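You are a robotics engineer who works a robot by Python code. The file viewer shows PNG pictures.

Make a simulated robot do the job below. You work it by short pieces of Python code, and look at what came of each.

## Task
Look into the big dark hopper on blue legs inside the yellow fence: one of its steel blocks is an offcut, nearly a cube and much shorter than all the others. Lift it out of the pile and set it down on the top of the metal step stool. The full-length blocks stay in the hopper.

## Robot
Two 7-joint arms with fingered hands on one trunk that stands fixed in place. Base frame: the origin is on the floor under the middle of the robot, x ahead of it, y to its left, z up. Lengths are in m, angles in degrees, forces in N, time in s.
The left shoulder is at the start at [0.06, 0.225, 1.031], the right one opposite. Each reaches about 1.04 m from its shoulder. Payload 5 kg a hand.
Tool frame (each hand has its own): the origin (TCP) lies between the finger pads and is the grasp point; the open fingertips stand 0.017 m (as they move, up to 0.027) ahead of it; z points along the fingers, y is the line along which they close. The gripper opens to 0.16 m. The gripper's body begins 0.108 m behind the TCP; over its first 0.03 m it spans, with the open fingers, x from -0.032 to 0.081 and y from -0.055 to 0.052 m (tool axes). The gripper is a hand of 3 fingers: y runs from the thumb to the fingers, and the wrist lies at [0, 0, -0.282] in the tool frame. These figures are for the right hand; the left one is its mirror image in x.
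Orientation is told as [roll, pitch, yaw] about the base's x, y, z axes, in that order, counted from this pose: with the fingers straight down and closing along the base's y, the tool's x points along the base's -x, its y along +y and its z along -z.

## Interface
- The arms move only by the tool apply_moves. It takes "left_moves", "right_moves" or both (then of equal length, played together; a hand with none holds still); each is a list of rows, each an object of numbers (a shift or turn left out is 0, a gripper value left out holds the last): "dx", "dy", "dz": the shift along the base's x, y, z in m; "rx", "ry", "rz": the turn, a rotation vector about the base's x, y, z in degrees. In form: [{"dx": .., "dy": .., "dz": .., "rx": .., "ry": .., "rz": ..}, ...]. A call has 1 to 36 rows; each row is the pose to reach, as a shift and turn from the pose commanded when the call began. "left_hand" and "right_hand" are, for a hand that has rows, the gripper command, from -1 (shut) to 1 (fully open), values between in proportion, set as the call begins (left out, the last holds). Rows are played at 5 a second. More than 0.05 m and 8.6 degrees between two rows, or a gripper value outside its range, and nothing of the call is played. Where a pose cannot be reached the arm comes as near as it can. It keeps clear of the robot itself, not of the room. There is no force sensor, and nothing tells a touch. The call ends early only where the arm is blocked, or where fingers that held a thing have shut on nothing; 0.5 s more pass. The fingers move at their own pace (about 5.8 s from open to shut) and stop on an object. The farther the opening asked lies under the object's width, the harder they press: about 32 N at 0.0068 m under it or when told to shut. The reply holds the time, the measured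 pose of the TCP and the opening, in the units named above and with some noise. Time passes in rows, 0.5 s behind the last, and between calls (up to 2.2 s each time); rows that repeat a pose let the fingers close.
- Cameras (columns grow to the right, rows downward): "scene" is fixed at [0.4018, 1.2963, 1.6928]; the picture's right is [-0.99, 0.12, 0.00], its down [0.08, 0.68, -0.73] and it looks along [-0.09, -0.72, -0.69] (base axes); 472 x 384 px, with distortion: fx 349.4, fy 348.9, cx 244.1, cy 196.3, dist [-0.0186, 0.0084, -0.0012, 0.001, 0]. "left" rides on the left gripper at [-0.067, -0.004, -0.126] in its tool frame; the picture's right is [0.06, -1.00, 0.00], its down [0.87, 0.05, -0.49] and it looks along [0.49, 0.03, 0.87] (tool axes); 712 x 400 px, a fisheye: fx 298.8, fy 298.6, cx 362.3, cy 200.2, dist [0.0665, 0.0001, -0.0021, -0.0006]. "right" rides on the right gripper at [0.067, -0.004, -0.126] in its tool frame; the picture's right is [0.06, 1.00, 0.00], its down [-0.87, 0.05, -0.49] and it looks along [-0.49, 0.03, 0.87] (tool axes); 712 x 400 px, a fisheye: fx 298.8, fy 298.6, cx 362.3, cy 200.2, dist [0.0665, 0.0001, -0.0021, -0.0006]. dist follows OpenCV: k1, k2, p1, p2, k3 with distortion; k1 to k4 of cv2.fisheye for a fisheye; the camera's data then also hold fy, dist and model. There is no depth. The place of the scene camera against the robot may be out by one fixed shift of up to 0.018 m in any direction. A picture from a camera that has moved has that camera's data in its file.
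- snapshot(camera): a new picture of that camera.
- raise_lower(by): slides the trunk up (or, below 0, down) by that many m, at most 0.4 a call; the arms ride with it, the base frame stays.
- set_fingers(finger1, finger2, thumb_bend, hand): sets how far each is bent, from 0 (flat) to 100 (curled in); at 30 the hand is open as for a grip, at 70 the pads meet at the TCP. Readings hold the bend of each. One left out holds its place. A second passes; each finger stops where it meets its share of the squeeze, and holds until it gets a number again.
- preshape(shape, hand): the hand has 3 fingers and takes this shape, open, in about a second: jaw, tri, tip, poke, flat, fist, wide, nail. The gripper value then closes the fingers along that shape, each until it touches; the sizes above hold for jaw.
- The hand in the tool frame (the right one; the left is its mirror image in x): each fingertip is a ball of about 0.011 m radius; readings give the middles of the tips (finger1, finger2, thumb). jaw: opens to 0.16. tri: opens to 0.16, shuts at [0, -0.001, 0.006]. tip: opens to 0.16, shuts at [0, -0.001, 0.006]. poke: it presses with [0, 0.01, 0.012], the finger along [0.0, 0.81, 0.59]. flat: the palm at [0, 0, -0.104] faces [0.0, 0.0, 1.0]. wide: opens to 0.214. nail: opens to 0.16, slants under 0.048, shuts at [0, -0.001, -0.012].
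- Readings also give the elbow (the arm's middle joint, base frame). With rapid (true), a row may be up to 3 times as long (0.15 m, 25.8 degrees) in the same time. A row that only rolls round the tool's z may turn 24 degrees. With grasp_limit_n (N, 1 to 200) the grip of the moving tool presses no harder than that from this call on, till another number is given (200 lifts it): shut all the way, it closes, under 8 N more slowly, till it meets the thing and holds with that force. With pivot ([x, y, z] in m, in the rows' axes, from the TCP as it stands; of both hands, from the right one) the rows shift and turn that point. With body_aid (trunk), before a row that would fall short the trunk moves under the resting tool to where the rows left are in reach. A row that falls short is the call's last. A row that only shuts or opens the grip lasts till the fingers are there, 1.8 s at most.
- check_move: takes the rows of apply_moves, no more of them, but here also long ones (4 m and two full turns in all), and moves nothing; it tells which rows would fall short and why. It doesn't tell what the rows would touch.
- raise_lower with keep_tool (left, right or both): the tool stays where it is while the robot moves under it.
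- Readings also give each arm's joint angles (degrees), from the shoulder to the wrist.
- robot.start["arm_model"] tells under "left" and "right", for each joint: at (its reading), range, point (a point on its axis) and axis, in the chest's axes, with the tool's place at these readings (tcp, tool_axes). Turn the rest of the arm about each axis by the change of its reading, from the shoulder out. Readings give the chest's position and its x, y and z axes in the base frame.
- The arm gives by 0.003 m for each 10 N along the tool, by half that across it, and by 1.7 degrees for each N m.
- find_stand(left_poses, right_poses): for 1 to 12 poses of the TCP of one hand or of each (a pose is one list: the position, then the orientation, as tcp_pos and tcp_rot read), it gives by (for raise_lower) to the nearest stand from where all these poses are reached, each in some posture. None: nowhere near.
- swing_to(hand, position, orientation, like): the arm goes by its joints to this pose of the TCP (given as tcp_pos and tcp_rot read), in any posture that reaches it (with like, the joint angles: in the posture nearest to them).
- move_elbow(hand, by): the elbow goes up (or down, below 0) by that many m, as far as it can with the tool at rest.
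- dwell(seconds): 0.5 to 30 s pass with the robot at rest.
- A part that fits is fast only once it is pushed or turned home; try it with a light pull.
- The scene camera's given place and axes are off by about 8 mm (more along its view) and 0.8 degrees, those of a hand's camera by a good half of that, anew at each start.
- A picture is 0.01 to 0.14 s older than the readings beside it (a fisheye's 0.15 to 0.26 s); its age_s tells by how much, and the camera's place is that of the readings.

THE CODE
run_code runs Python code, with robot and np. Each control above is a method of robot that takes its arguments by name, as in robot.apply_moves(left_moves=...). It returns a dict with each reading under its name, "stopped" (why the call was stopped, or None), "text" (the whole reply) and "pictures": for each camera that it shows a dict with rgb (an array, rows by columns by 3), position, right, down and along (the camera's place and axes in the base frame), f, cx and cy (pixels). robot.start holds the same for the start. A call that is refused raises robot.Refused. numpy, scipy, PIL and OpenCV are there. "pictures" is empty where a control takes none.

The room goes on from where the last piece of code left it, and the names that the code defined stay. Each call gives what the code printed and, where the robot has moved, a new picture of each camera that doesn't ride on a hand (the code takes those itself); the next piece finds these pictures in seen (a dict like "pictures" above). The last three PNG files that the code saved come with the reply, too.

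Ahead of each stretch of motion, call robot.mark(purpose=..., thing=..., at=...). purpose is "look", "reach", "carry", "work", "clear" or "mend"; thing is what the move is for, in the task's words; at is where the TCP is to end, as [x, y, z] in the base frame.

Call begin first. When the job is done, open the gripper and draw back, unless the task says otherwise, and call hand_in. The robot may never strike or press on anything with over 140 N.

Request:
begin()

```text
The code runs in /workdir/runs/start0.
time_s: 0.0
left_tcp_pos: [0.1668, 0.5456, 1.261]
left_tcp_rot: [0.0, -0.1, -0.1]
left_width: 0.1599
left_shape: jaw
left_bend: [30.0, 30.0, 30.0]
left_fingertips: [[-0.015, 0.0909, 0.0061], [0.0144, 0.091, 0.0054], [0.0, -0.0927, 0.0057]]
left_joint angles: [50.8, -23.4, 0.5, 83.9, -59.9, 130.2, -12.2]
left_elbow: [-0.0183, 0.2633, 1.425]
right_tcp_pos: [0.5284, 0.0626, 1.2573]
right_tcp_rot: [0.0, -0.1, 0.0]
right_width: 0.1597
right_shape: jaw
right_bend: [30.0, 30.0, 30.0]
right_fingertips: [[0.0155, 0.09, 0.0067], [-0.015, 0.0898, 0.0074], [0.0, -0.0913, 0.0054]]
right_joint angles: [-48.1, 45.4, -15.9, 31.2, -73.8, 157.5, -124.7]
right_elbow: [0.278, -0.0994, 1.35]
trunk travel left (down, up): [-0.419, 0.171]
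chest position: [-0.0009, -0.0006, 1.0317]
chest axes: [[1.0, 0.0004, 0.0], [-0.0004, 1.0, -0.0001], [0.0, 0.0001, 1.0]]
at 0 s; pictures: scene
```

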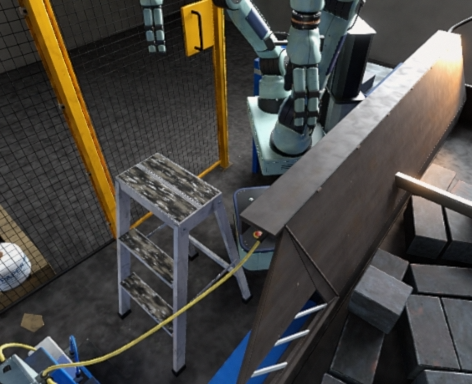

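```python
from PIL import Image
import cv2
print({k:v for k,v in robot.start.items() if k not in ('pictures',)})
def snap(cam,name=None,scale=2):
    r=robot.snapshot(camera=cam)
    p=r['pictures'][cam]
    im=Image.fromarray(np.asarray(p['rgb']).astype(np.uint8))
    im=im.resize((im.width*scale,im.height*scale),Image.LANCZOS)
    im.save((name or cam)+'.png')
    print(cam,{k:v for k,v in p.items() if k!='rgb'})
    return p
S0=snap('scene',scale=3);L0=snap('left');R0=snap('right')
```

```text
{'stopped': None, 'text': 'time_s: 0.0\nleft_tcp_pos: [0.1668, 0.5456, 1.261]\nleft_tcp_rot: [0.0, -0.1, -0.1]\nleft_width: 0.1599\nleft_shape: jaw\nleft_bend: [30.0, 30.0, 30.0]\nleft_fingertips: [[-0.015, 0.0909, 0.0061], [0.0144, 0.091, 0.0054], [0.0, -0.0927, 0.0057]]\nleft_joint angles: [50.8, -23.4, 0.5, 83.9, -59.9, 130.2, -12.2]\nleft_elbow: [-0.0183, 0.2633, 1.425]\nright_tcp_pos: [0.5284, 0.0626, 1.2573]\nright_tcp_rot: [0.0, -0.1, 0.0]\nright_width: 0.1597\nright_shape: jaw\nright_bend: [30.0, 30.0, 30.0]\nright_fingertips: [[0.0155, 0.09, 0.0067], [-0.015, 0.0898, 0.0074], [0.0, -0.0913, 0.0054]]\nright_joint angles: [-48.1, 45.4, -15.9, 31.2, -73.8, 157.5, -124.7]\nright_elbow: [0.278, -0.0994, 1.35]\ntrunk travel left (down, up): [-0.419, 0.171]\nchest position: [-0.0009, -0.0006, 1.0317]\nchest axes: [[1.0, 0.0004, 0.0], [-0.0004, 1.0, -0.0001], [0.0, 0.0001, 1.0]]', 'time_s': 0.0, 'left_tcp_pos': [0.1668, 0.5456, 1.261], 'left_tcp_rot': [0.0, -0.1, -0.1], 'left_width': 0.1599, 'left_shape': 'jaw', 'left_bend': [30.0, 30.0, 30.0], 'left_fingertips': [[-0.015, 0.0909, 0.0061], [0.0144, 0.091, 0.0054], [0.0, -0.0927, 0.0057]], 'left_joint angles': [50.8, -23.4, 0.5, 83.9, -59.9, 130.2, -12.2], 'left_elbow': [-0.0183, 0.2633, 1.425], 'right_tcp_pos': [0.5284, 0.0626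, 1.2573], 'right_tcp_rot': [0.0, -0.1, 0.0], 'right_width': 0.1597, 'right_shape': 'jaw', 'right_bend': [30.0, 30.0, 30.0], 'right_fingertips': [[0.0155, 0.09, 0.0067], [-0.015, 0.0898, 0.0074], [0.0, -0.0913, 0.0054]], 'right_joint angles': [-48.1, 45.4, -15.9, 31.2, -73.8, 157.5, -124.7], 'right_elbow': [0.278, -0.0994, 1.35], 'trunk travel left (down, up)': [-0.419, 0.171], 'chest position': [-0.0009, -0.0006, 1.0317], 'chest axes': [[1.0, 0.0004, 0.0], [-0.0004, 1.0, -0.0001], [0.0, 0.0001, 1.0]], 'arm_model': {'left': {'at': [50.82, -23.45, 0.53, 83.93, -59.91, 130.16, -12.17], 'range': [[-129.0, 129.0], [-84.0, 118.0], [-147.0, 147.0], [2.0, 147.0], [-164.0, 164.0], [-164.0, 164.0], [-172.0, 172.0]], 'point': [[0.06, 0.1661, -0.1603], [0.06, 0.2247, 0.0001], [0.0297, 0.2277, 0.1167], [-0.0182, 0.2657, 0.3939], [0.0326, 0.3535, 0.4572], [0.1664, 0.545, 0.5133], [0.1664, 0.545, 0.4433]], 'axis': [[0.0, 0.3428, 0.9394], [-0.7752, 0.5935, -0.2166], [0.2514, -0.0247, -0.9676], [-0.7698, 0.6008, -0.2154], [-0.5568, -0.7971, -0.2335], [-0.8465, -0.1827, 0.5001], [-0.0001, -0.0001, 1.0]], 'slides': [False, False, False, False, False, False, False], 'tcp': [0.1664, 0.545, 0.2316], 'tool_axes': [[-1.0, -0.0001, 0.0], [-0.0001, 1.0, 0.0001], [0.0001, 0.0001, -1.0]]}, 'right': {'at': [-48.06, 45.4, -15.94, 31.17, -73.76, 157.47, -124.67], 'range': [[-129.0, 129.0], [-84.0, 118.0], [-147.0, 147.0], [2.0, 147.0], [-164.0, 164.0], [-164.0, 164.0], [-172.0, 172.0]], 'point': [[0.06, -0.1664, -0.1604], [0.06, -0.225, 0.0001], [0.1173, -0.194, 0.1014], [0.2766, -0.1011, 0.3172], [0.3488, -0.0576, 0.402], [0.5281, 0.0616, 0.5086], [0.5282, 0.0617, 0.4386]], 'axis': [[0.0, 0.343, -0.9393], [-0.7439, 0.6278, 0.2292], [0.4759, 0.2567, 0.8412], [-0.5864, 0.8054, 0.086], [0.7465, 0.4962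, 0.4434], [0.4928, 0.7128, -0.4991], [0.0006, 0.001, -1.0]], 'slides': [False, False, False, False, False, False, False], 'tcp': [0.5283, 0.0619, 0.2268], 'tool_axes': [[-1.0, -0.0002, -0.0006], [-0.0002, 1.0, 0.001], [0.0006, 0.001, -1.0]]}}}
scene {'position': array([0.4018, 1.2963, 1.6928]), 'right': array([-0.9929,  0.1189,  0.    ]), 'down': array([ 0.0818,  0.6832, -0.7256]), 'along': array([-0.0863, -0.7205, -0.6881]), 'f': 349.4, 'cx': 244.1, 'cy': 196.3, 'fy': 348.9, 'dist': array([-0.0186,  0.0084, -0.0012,  0.001 ,  0.    ]), 'model': 'radial', 'age_s': 0.031}
left {'position': array([0.2338, 0.5421, 1.3879]), 'right': array([-6.36e-02, -9.98e-01, -4.00e-04]), 'down': array([-0.8692,  0.0552,  0.4914]), 'along': array([-0.4904,  0.0316, -0.8709]), 'f': 298.8, 'cx': 362.3, 'cy': 200.2, 'fy': 298.6, 'dist': array([ 0.0665,  0.0001, -0.0021, -0.0006]), 'model': 'fisheye', 'age_s': 0.17}
right {'position': array([0.4609, 0.0582, 1.3818]), 'right': array([-6.30e-02,  9.98e-01,  7.00e-04]), 'down': array([0.8689, 0.0545, 0.492 ]), 'along': array([ 0.491 ,  0.0316, -0.8706]), 'f': 298.8, 'cx': 362.3, 'cy': 200.2, 'fy': 298.6, 'dist': array([ 0.0665,  0.0001, -0.0021, -0.0006]), 'model': 'fisheye', 'age_s': 0.225}
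at 0 s; pictures: scene.png, left.png, right.png
```

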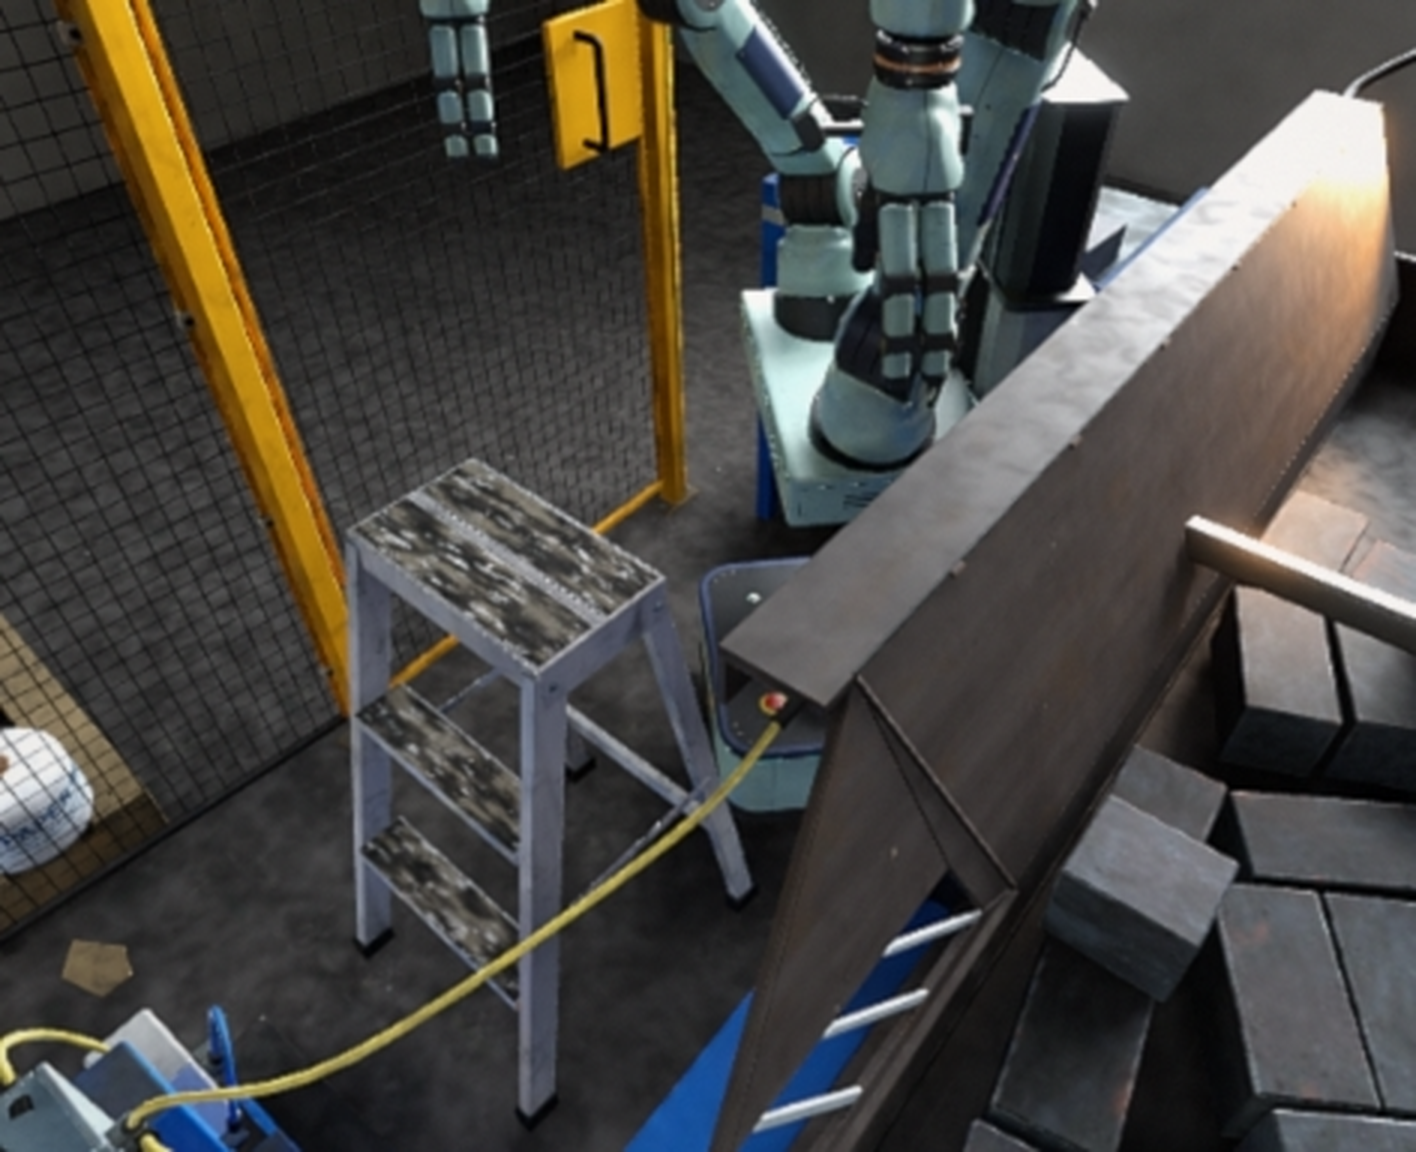

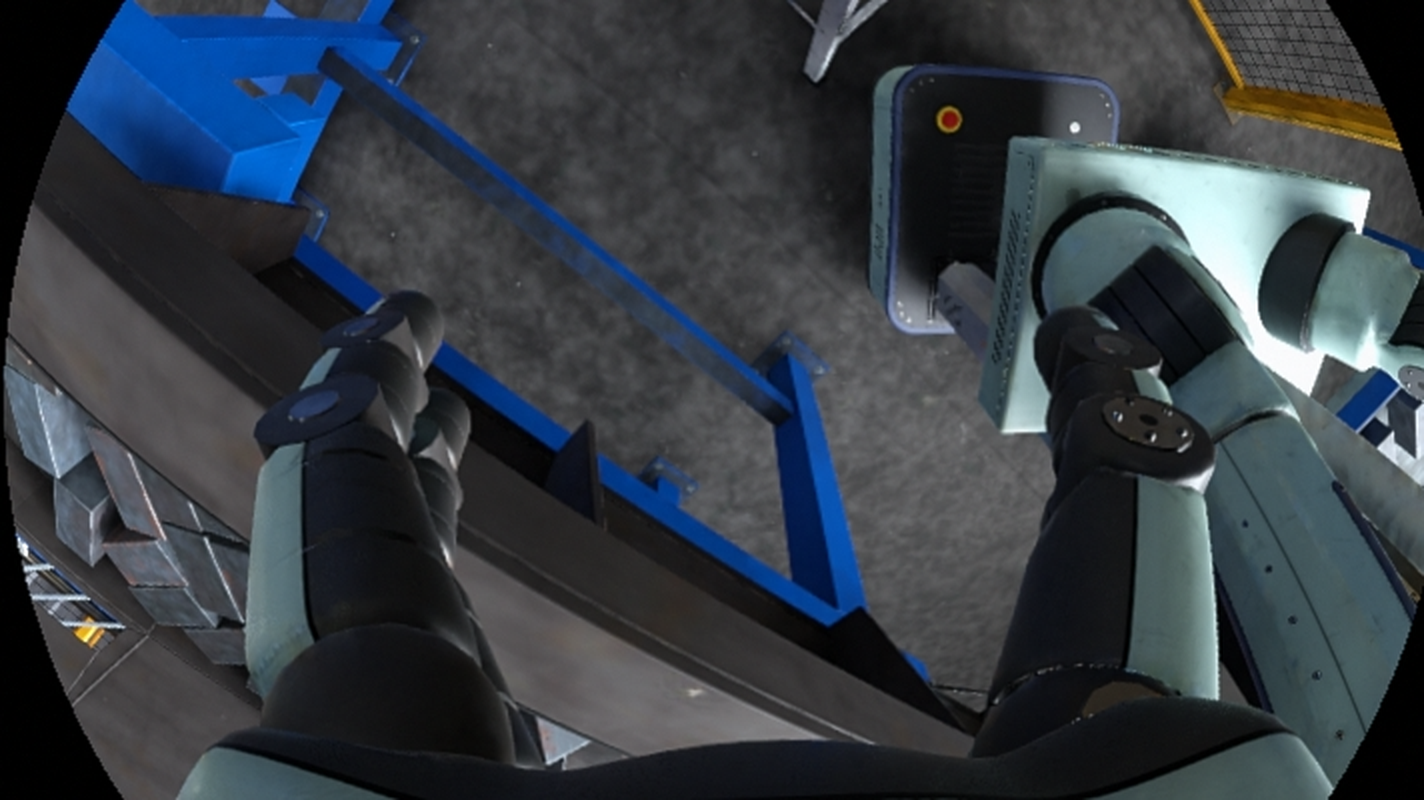

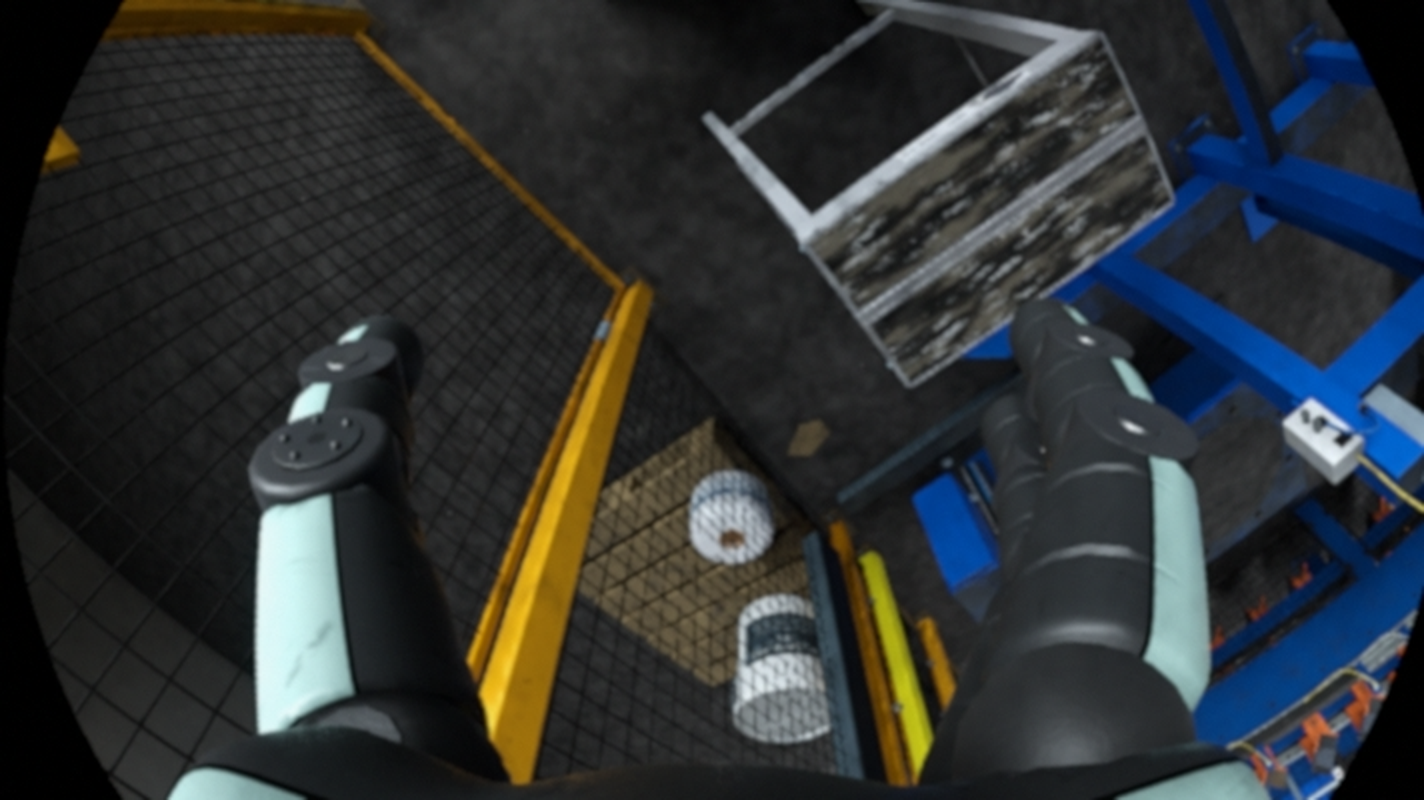

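```python
def K(p): return np.array([[p['f'],0,p['cx']],[0,p['fy'],p['cy']],[0,0,1.]])
def Rm(p): return np.array([p['right'],p['down'],p['along']]).T
def ray(p,u,v):
    pt=np.array([[[u,v]]],float)
    if p['model']=='fisheye':
        x=(u-p['cx'])/p['f'];y=(v-p['cy'])/p['fy']; td=np.hypot(x,y); t=td;k=p['dist']
        for _ in range(30):
            f=t*(1+k[0]*t**2+k[1]*t**4+k[2]*t**6+k[3]*t**8)-td
            t-=f/(1+3*k[0]*t**2+5*k[1]*t**4+7*k[2]*t**6+9*k[3]*t**8)
        d=np.array([x/td*np.sin(t),y/td*np.sin(t),np.cos(t)])
    else:
        n=cv2.undistortPoints(pt,K(p),np.array(p['dist']))[0,0]; d=np.array([n[0],n[1],1.])
    d=Rm(p)@d
    return np.array(p['position']),d/np.linalg.norm(d)
def proj(p,X):
    X=np.atleast_2d(np.array(X,float)); c=(X-p['position'])@np.linalg.inv(Rm(p)).T
    if p['model']=='fisheye':
        r=np.hypot(c[:,0],c[:,1]);t=np.arctan2(r,c[:,2]);k=p['dist']
        td=t*(1+k[0]*t**2+k[1]*t**4+k[2]*t**6+k[3]*t**8)
        return np.c_[p['cx']+p['f']*td*c[:,0]/r,p['cy']+p['fy']*td*c[:,1]/r]
    return cv2.projectPoints(c,np.zeros(3),np.zeros(3),K(p),np.array(p['dist']))[0][:,0]
def tri(obs):
    A=np.zeros((3,3));b=np.zeros(3);rs=[]
    for p,u,v in obs:
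        o,d=ray(p,u,v);M=np.eye(3)-np.outer(d,d);A+=M;b+=M@o;rs.append((o,M))
    X=np.linalg.solve(A,b)
    return X.round(4),[round(float(np.linalg.norm(M@(X-o))),4) for o,M in rs]
def atz(p,u,v,z):
    o,d=ray(p,u,v);return o+d*(z-o[2])/d[2]
def crop(p,box,name,s=8,gamma=1.0,grid=10):
    a=np.asarray(p['rgb']).astype(np.uint8)
    x0,y0,x1,y1=box
    a=a[y0:y1,x0:x1]
    a=(255*(a/255.)**gamma).astype(np.uint8)
    a=cv2.resize(a,None,fx=s,fy=s,interpolation=cv2.INTER_CUBIC)
    a=np.ascontiguousarray(a)
    for x in range((x0//grid+1)*grid,x1,grid):
        X=int((x-x0+.5)*s);cv2.line(a,(X,0),(X,8),(255,255,0),1);cv2.putText(a,str(x),(X-12,20),0,.35,(255,255,0),1)
    for y in range((y0//grid+1)*grid,y1,grid):
        Y=int((y-y0+.5)*s);cv2.line(a,(0,Y),(8,Y),(255,255,0),1);cv2.putText(a,str(y),(10,Y+4),0,.35,(255,255,0),1)
    Image.fromarray(a).save(name)
crop(S0,(312,224,472,384),'a.png',7,0.7)
crop(L0,(0,140,160,380),'b.png',5,0.7)
crop(S0,(100,135,260,260),'c.png',8,0.8)
```

```text
at 0 s; pictures: a.png, b.png, c.png
```

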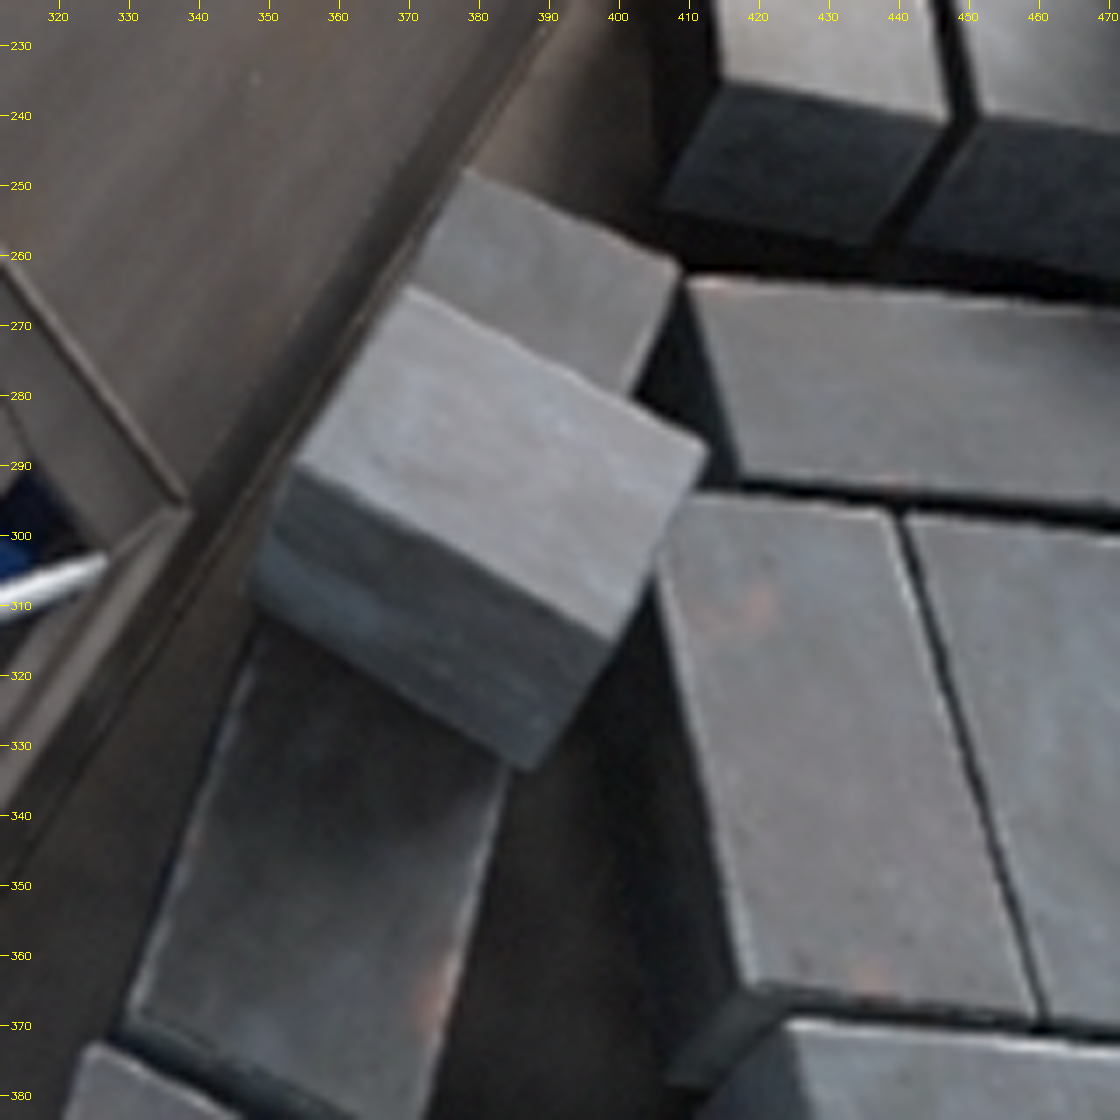

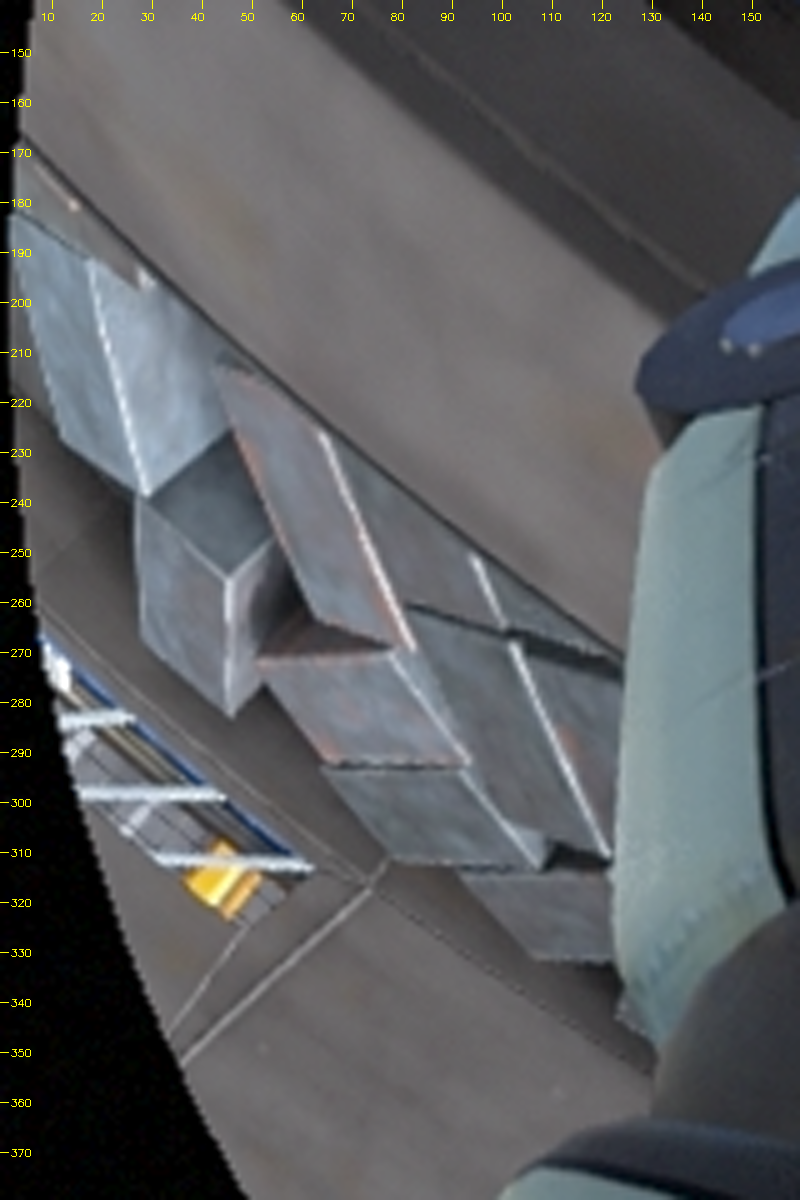

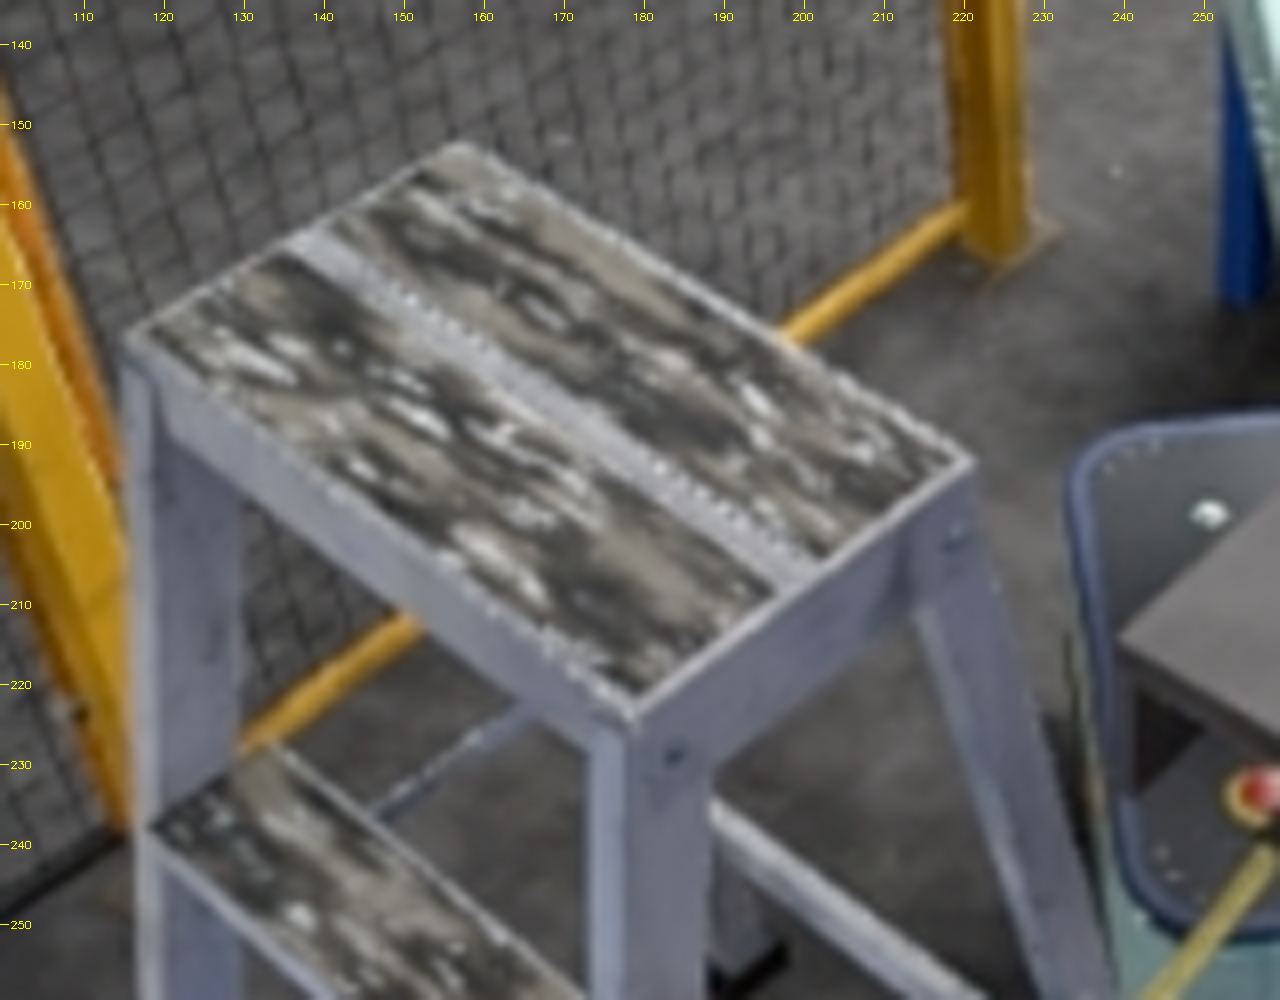

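```python
h=lambda u,v:(u/2-.25,v/2-.25)
st=[]
for s,r in [((157.5,152.3),(803,243)),((221.3,192),(1101,33)),((178.5,224),(1174,201)),((115.3,177),(910,386))]:
    X,e=tri([(S0,*s),(R0,*h(*r))]);print(X,e);st.append(X)
st=np.array(st);print(st.mean(0))
print('estop',tri([(S0,257.3,234),(L0,*h(949,119))]))
print('white',tri([(S0,250.7,198.5),(L0,*h(1075,127))]))
print('foot',tri([(S0,246,301),(L0,*h(815,82))]))
t=lambda u,v:(u/3-1/3,v/3-1/3)
def plane(p,a,b):
    o,d1=ray(p,*a);_,d2=ray(p,*b);n=np.cross(d1,d2);return o,n/np.linalg.norm(n)
def onplane(p,uv,pl):
    o,d=ray(p,*uv);return o+d*((pl[0]-o)@pl[1])/(d@pl[1])
# inner edge of rim
pl=plane(L0,(5,168),(124,272))
print('inner',[onplane(S0,t(*q),pl).round(3) for q in [(826,705),(860,677),(1075,440),(1295,203),(1380,105)]])
pl=plane(L0,(57,140),(131,206))
print('outer',[onplane(S0,t(*q),pl).round(3) for q in [(721,645),(1000,385),(1315,92)]])
for z in [0.8,0.85,0.9,0.95,1.0,1.05,1.1]:
    c=np.array([atz(S0,*q,z) for q in [(369.5,264.3),(412.8,287.5),(399,315),(353.8,289.3)]])
    print(z,c.mean(0).round(3),np.linalg.norm(c-np.roll(c,1,0),axis=1).round(3))
crop(S0,(230,0,472,384),'a.png',4,0.7,20)
crop(L0,(0,0,400,400),'b.png',3,0.7,20)
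```

```text
[0.5996 0.1362 0.8628] [0.0105, 0.0105]
[0.3674 0.3875 0.8565] [0.0067, 0.0067]
[0.5104 0.5199 0.851 ] [0.0119, 0.0119]
[0.7442 0.2671 0.855 ] [0.0139, 0.0139]
[0.5554   0.327675 0.856325]
estop (array([0.1859, 0.1512, 0.3231]), [0.0107, 0.0107])
white (array([ 0.186 , -0.0928,  0.3416]), [0.0123, 0.0123])
foot (array([0.2586, 0.3423, 0.0047]), [0.0188, 0.0188])
inner [array([0.307, 0.931, 1.251]), array([0.284, 0.912, 1.25 ]), array([0.085, 0.711, 1.254]), array([-0.271,  0.355,  1.259]), array([-0.5  ,  0.121,  1.266])]
outer [array([0.359, 0.877, 1.249]), array([0.12 , 0.643, 1.26 ]), array([-0.411,  0.122,  1.284])]
0.8 [-0.066  0.797  0.8  ] [0.111 0.134 0.11  0.133]
0.85 [-0.04   0.825  0.85 ] [0.105 0.126 0.103 0.126]
0.9 [-0.014  0.853  0.9  ] [0.099 0.119 0.097 0.118]
0.95 [0.012 0.881 0.95 ] [0.093 0.111 0.091 0.111]
1.0 [0.038 0.909 1.   ] [0.086 0.104 0.085 0.103]
1.05 [0.065 0.937 1.05 ] [0.08  0.096 0.079 0.096]
1.1 [0.091 0.965 1.1  ] [0.074 0.089 0.073 0.088]
at 0 s; pictures: a.png, b.png
```

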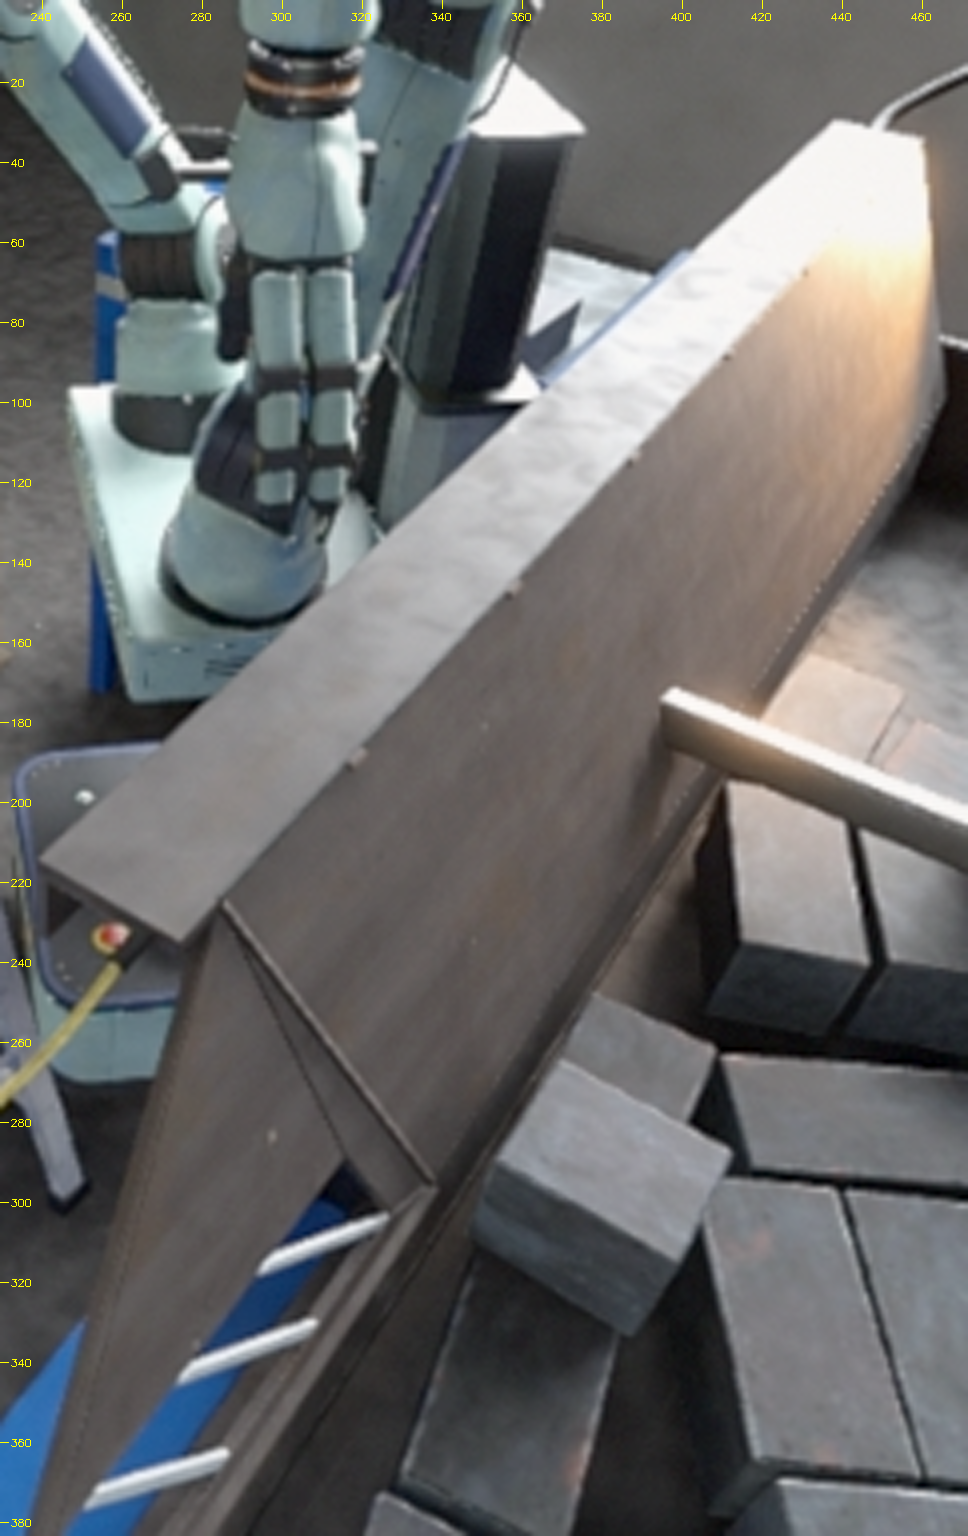

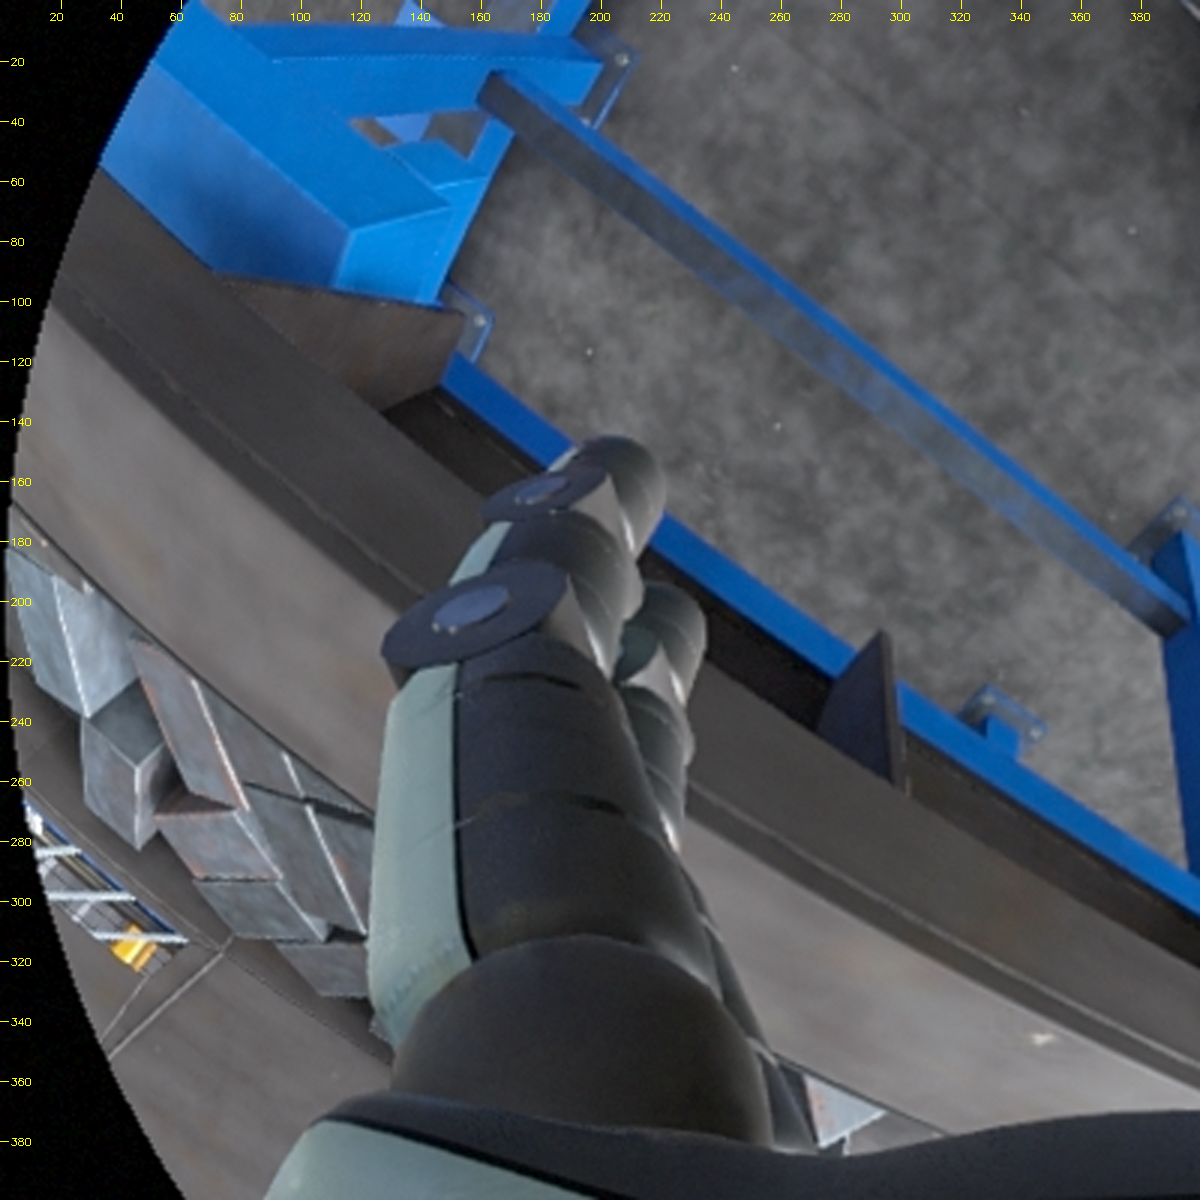

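```python
from scipy.spatial.transform import Rotation as Rot
from scipy.optimize import least_squares
R_ref=np.diag([-1.,1,-1])
def toolR(rpy): return Rot.from_euler('xyz',rpy,degrees=True).as_matrix()@R_ref
def rpy_of(R): return Rot.from_matrix(R@R_ref.T).as_euler('xyz',degrees=True)
s=robot.start
for hnd in ['left','right']:
    T=np.array(s[hnd+'_tcp_pos'])+np.array(s[hnd+'_fingertips'])@toolR(s[hnd+'_tcp_rot']).T
    print(hnd,T.round(4),proj(S0,T).round(1))
crop(S0,(275,80,345,150),'a.png',12,0.7)
crop(S0,(125,0,195,70),'b.png',12,0.7)
obs=np.array([(369.5,264.3),(412.8,287.5),(399,315),(353.8,289.3),(347,309),(387.5,334)])
sg=np.array([(1,-1,0),(-1,-1,0),(-1,1,0),(1,1,0),(1,1,-2),(-1,1,-2)])*.5
for z in [0.95,1.0,1.05]:
    f=lambda x:(proj(S0,np.array([x[0],x[1],z])+Rot.from_euler('xyz',x[2:5],degrees=True).apply(sg*x[5:8]))-obs).ravel()
    r=least_squares(f,[0,.9,0,0,-30,.1,.08,.08],x_scale=[.01,.01,1,1,1,.01,.01,.01]);print(z,r.x.round(3),np.abs(r.fun).max())
```

```text
left [[0.182  0.6365 1.2549]
 [0.1526 0.6366 1.2556]
 [0.1666 0.4529 1.2553]] [[305.5 130.1]
 [318.1 129. ]
 [294.2  91.9]]
right [[ 0.5129  0.1526  1.2506]
 [ 0.5434  0.1524  1.2499]
 [ 0.5284 -0.0287  1.2519]] [[167.5  55.9]
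 [157.9  56.5]
 [165.1  35.9]]
0.95 [ 1.2000e-02  8.8100e-01 -3.8480e+00  7.8300e-01 -4.5152e+01  1.1100e-01
  8.8000e-02  1.0600e-01] 0.1213713775671863
1.0 [ 3.9000e-02  9.0900e-01 -3.8480e+00  7.8300e-01 -4.5152e+01  1.0400e-01
  8.2000e-02  9.9000e-02] 0.1213711737717631
1.05 [  0.065   0.937  -3.848   0.783 -45.152   0.096   0.076   0.091] 0.12137125236364454
at 0 s; pictures: a.png, b.png
```

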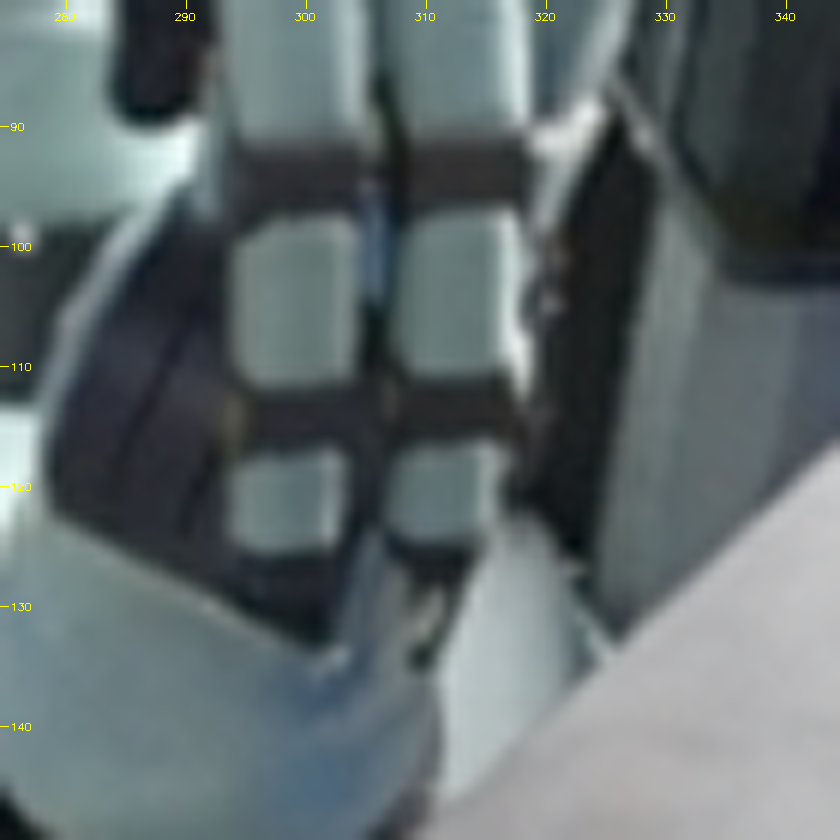

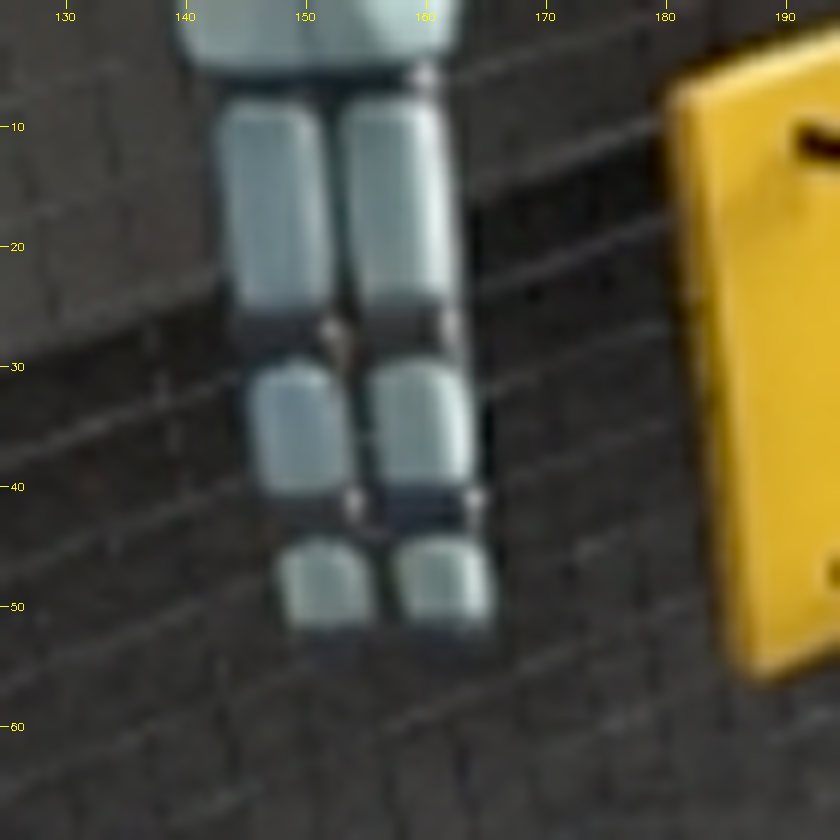

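```python
def adj(p,x):
    q=dict(p);R=Rm(p)@Rot.from_rotvec(np.radians(x[:3])).as_matrix()
    q['right'],q['down'],q['along']=R.T;q['position']=np.array(p['position'])+Rm(p)@np.array(x[3:6]);return q
known=[([0.182,0.6365,1.2549],(298.3,126)),([0.1526,0.6366,1.2556],(310.7,125)),([0.5129,0.1526,1.2506],(161.7,52)),([0.5434,0.1524,1.2499],(152,52.5))]
SR=[((157.5,152.3),h(803,243)),((221.3,192),h(1101,33)),((178.5,224),h(1174,201)),((115.3,177),h(910,386)),(t(97,967),h(808,438))]
SL=[((257.3,234),h(949,119)),((250.7,198.5),h(1075,127))]
def gap(p,a,q,b):
    o1,d1=ray(p,*a);o2,d2=ray(q,*b);n=np.cross(d1,d2);return (o2-o1)@n/np.linalg.norm(n)
def res(x):
    S=adj(S0,x[:6]);L=adj(L0,x[6:12]);R=adj(R0,x[12:18]);r=[]
    for X,uv in known:r+=list((proj(S,X)[0]-uv)/[.5,1])
    for a,b in SR:r.append(gap(S,a,R,b)/.003)
    for a,b in SL:r.append(gap(S,a,L,b)/.003)
    r+=list(x/np.array([.6]*3+[.01]*3+([.35]*3+[.003]*3)*2))
    return np.array(r)
cal=least_squares(res,np.zeros(18),x_scale=([1]*3+[.01]*3)*3);print(cal.x.round(3),cal.fun.round(1))
Sc=adj(S0,cal.x[:6]);Lc=adj(L0,cal.x[6:12]);Rc=adj(R0,cal.x[12:])
for a,b in SR:print(tri([(Sc,*a),(Rc,*b)]))
for a,b in SL:print(tri([(Sc,*a),(Lc,*b)]))
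pl=plane(Lc,(5,168),(124,272))
print('inner',[onplane(Sc,t(*q),pl).round(3) for q in [(826,705),(860,677),(1075,440),(1295,203),(1380,105)]])
pl=plane(Lc,(57,140),(131,206))
print('outer',[onplane(Sc,t(*q),pl).round(3) for q in [(721,645),(1000,385),(1315,92)]])
M=robot.start['arm_model']['left']
def fk(q,cz):
    P=np.array(M['point']+[M['tcp']]);A=np.array(M['axis']);A=A/np.linalg.norm(A,axis=1)[:,None];R=np.array(M['tool_axes']).T
    for i in range(7):
        r=Rot.from_rotvec(A[i]*np.radians(q[i]-M['at'][i])).as_matrix()
        P[i+1:]=(P[i+1:]-P[i])@r.T+P[i];A[i+1:]=A[i+1:]@r.T;R=r@R
    return P+[0,0,cz],R
P,R=fk(M['at'],1.0317);print(P.round(3),np.linalg.norm(P[3]-P[1]),np.linalg.norm(P[5]-P[3]))
for z in [0.9,0.95,1.0]:
    print(robot.find_stand(left_poses=[[0.02,0.9,z,0,0,-45],[0.02,0.9,1.4,0,0,-45],[0.55,0.33,0.92,0,0,-45]])['text'])
```

```text
[-0.236  0.377 -0.186  0.012  0.006  0.001 -0.119 -0.005 -0.004 -0.
  0.     0.    -0.127  0.011  0.13  -0.     0.    -0.002] [-0.1  0.1  0.4  0.  -0.1 -0.3  0.1 -0.2  0.7  1.4 -1.  -0.9 -0.2  0.4
 -0.3 -0.4  0.6 -0.3  1.2  0.6  0.1 -0.3 -0.  -0.  -0.   0.1  0.1 -0.4
  0.   0.4 -0.1  0.1 -0.6]
(array([0.5925, 0.1383, 0.8488]), [0.0011, 0.0011])
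(array([0.3571, 0.3965, 0.8449]), [0.0021, 0.0021])
(array([0.5023, 0.5287, 0.842 ]), [0.0015, 0.0015])
(array([0.7378, 0.2704, 0.8446]), [0.0013, 0.0013])
(array([ 1.3519,  0.3465, -0.0037]), [0.0002, 0.0002])
(array([0.1704, 0.142 , 0.2907]), [0.0006, 0.0006])
(array([ 0.1696, -0.1128,  0.3029]), [0.0004, 0.0004])
inner [array([0.291, 0.937, 1.243]), array([0.268, 0.918, 1.242]), array([0.067, 0.716, 1.246]), array([-0.292,  0.358,  1.251]), array([-0.524,  0.121,  1.257])]
outer [array([0.343, 0.881, 1.238]), array([0.102, 0.644, 1.249]), array([-0.438,  0.117,  1.273])]
[[ 0.06   0.166  0.871]
 [ 0.06   0.225  1.032]
 [ 0.03   0.228  1.148]
 [-0.018  0.266  1.426]
 [ 0.033  0.354  1.489]
 [ 0.166  0.545  1.545]
 [ 0.166  0.545  1.475]
 [ 0.166  0.545  1.263]] 0.40357735318027954 0.35544621252729636
by: None
by: None
by: None
at 0 s; pictures: scene
```

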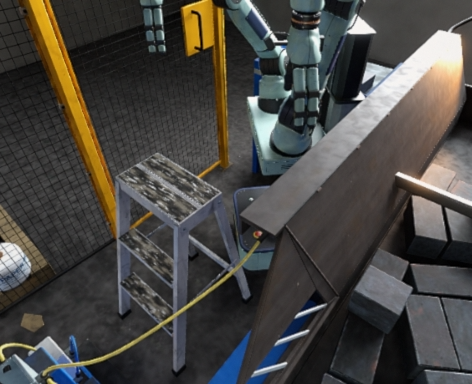

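```python
for pose in [[0.02,0.92,0.95,0,0,-45],[0.0,0.89,0.9,0,0,-45],[0.02,0.9,1.2,0,0,-45],[0.04,0.8,1.35,0,0,-45],[0.55,0.33,0.92,0,0,-45],[0.55,0.33,0.92,0,0,-135]]:
    print(pose,robot.find_stand(left_poses=[pose])['text'])
lo,hi=np.array(M['range']).T
def ik(pos,R,q0,cz,w=1e-4,up=0):
    def f(q):
        P,Rq=fk(q,cz)
        return np.r_[P[7]-pos,.3*Rot.from_matrix(Rq@R.T).as_rotvec(),w*np.radians(q-q0),up*(2-P[3,2])]
    r=least_squares(f,np.clip(q0,lo+1,hi-1),bounds=(lo,hi));return r.x,np.linalg.norm(r.fun[:6])
nw=np.array([-1,1,0])/2**.5; aw=np.array([1,1,0])/2**.5
def rimdist(X):
    X=np.atleast_2d(X);s=X@nw;ds=np.maximum(np.maximum(0.54/2**.5-s,s-0.648/2**.5),0);dz=np.maximum(X[:,2]-1.248,0)
    return np.hypot(ds,dz)
def armclear(P):
    u=np.linspace(0,1,30)[:,None]
    return [round(float(rimdist(P[a]*(1-u)+P[b]*u).min()),3) for a,b in[(1,3),(3,5),(5,7)]]
for z in [0.9,0.95,1.0,1.05]:
    f=lambda x:(proj(Sc,np.array([x[0],x[1],z])+Rot.from_euler('xyz',x[2:5],degrees=True).apply(sg*x[5:8]))-obs).ravel()
    r=least_squares(f,[0,.9,0,0,-30,.1,.08,.08],x_scale=[.01,.01,1,1,1,.01,.01,.01]);print(z,r.x.round(3).tolist())
    g=np.array([r.x[0],r.x[1],z-.05])
    q,e=ik(g,toolR([0,0,-45]),np.array(M['at']),1.2,up=1e-3);P,_=fk(q,1.2)
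    print('  ',q.round(),round(e,4),P[3].round(3),armclear(P))
```

```text
[0.02, 0.92, 0.95, 0, 0, -45] by: 0.1
[0.0, 0.89, 0.9, 0, 0, -45] by: 0.1
[0.02, 0.9, 1.2, 0, 0, -45] by: None
[0.04, 0.8, 1.35, 0, 0, -45] by: None
[0.55, 0.33, 0.92, 0, 0, -45] by: 0.0
[0.55, 0.33, 0.92, 0, 0, -135] by: 0.0
0.9 [-0.029, 0.866, -3.909, 1.238, -45.298, 0.118, 0.093, 0.112]
   [104.  42.   9.  74. -19.  52. -63.] 0.0 [-0.004  0.591  1.356] [0.078, 0.047, 0.175]
0.95 [-0.002, 0.894, -3.909, 1.238, -45.298, 0.11, 0.087, 0.105]
   [100.  40.   8.  67. -21.  61. -64.] 0.0 [0.016 0.59  1.366] [0.09, 0.059, 0.175]
1.0 [0.024, 0.921, -3.909, 1.238, -45.298, 0.103, 0.081, 0.098]
   [ 96.  40.   6.  58. -24.  73. -66.] 0.0 [0.033 0.592 1.365] [0.094, 0.072, 0.176]
1.05 [0.051, 0.949, -3.909, 1.238, -45.298, 0.096, 0.075, 0.091]
   [ 93.  43.   5.  44. -29.  87. -69.] 0.0 [0.048 0.6   1.349] [0.084, 0.079, 0.177]
at 0 s; pictures: scene
```

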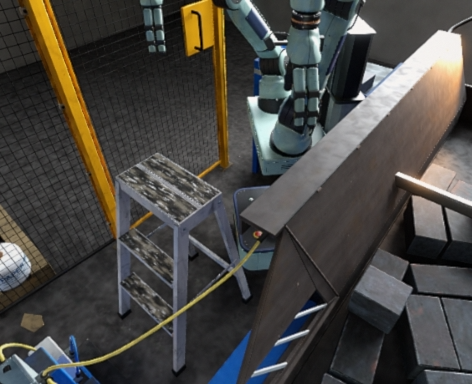

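```python
robot.mark(purpose="reach",thing="offcut steel block",at=[0.167,0.546,1.431])
r=robot.raise_lower(by=0.17);print(r['text']);cur=r
L1=snap('left');R1=snap('right')
crop(L1,(0,120,300,400),'a.png',4,0.8,20)
```

```text
time_s: 2.6
left_tcp_pos: [0.1664, 0.5447, 1.4311]
left_tcp_rot: [0.0, -0.1, -0.1]
left_width: 0.1599
left_shape: jaw
left_bend: [30.0, 30.0, 30.0]
left_fingertips: [[-0.015, 0.0909, 0.0061], [0.0144, 0.091, 0.0054], [0.0, -0.0927, 0.0057]]
left_joint angles: [50.6, -23.5, 0.4, 84.1, -59.9, 130.0, -11.9]
left_elbow: [-0.0182, 0.2641, 1.5933]
right_tcp_pos: [0.5289, 0.0621, 1.4269]
right_tcp_rot: [0.0, -0.1, 0.0]
right_width: 0.1598
right_shape: jaw
right_bend: [30.0, 30.0, 30.0]
right_fingertips: [[0.0149, 0.0898, 0.0064], [-0.0144, 0.0903, 0.0064], [0.0, -0.0913, 0.0054]]
right_joint angles: [-48.0, 45.5, -15.9, 31.1, -73.9, 157.6, -124.8]
right_elbow: [0.2751, -0.1005, 1.5177]
trunk travel left (down, up): [-0.589, 0.001]
chest position: [-0.0006, 0.0012, 1.1998]
chest axes: [[1.0, 0.0, -0.0003], [0.0, 1.0, -0.0003], [0.0003, 0.0003, 1.0]]
left {'position': array([0.2339, 0.5408, 1.5582]), 'right': array([-6.050e-02, -9.982e-01,  5.000e-04]), 'down': array([-0.8692,  0.053 ,  0.4916]), 'along': array([-0.4907,  0.0293, -0.8708]), 'f': 298.8, 'cx': 362.3, 'cy': 200.2, 'fy': 298.6, 'dist': array([ 0.0665,  0.0001, -0.0021, -0.0006]), 'model': 'fisheye', 'age_s': 0.163}
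right {'position': array([0.4621, 0.0589, 1.5509]), 'right': array([-6.29e-02,  9.98e-01,  8.00e-04]), 'down': array([0.8694, 0.0543, 0.4911]), 'along': array([ 0.4901,  0.0315, -0.8711]), 'f': 298.8, 'cx': 362.3, 'cy': 200.2, 'fy': 298.6, 'dist': array([ 0.0665,  0.0001, -0.0021, -0.0006]), 'model': 'fisheye', 'age_s': 0.218}
at 3 s; pictures: scene, left.png, right.png, a.png
```

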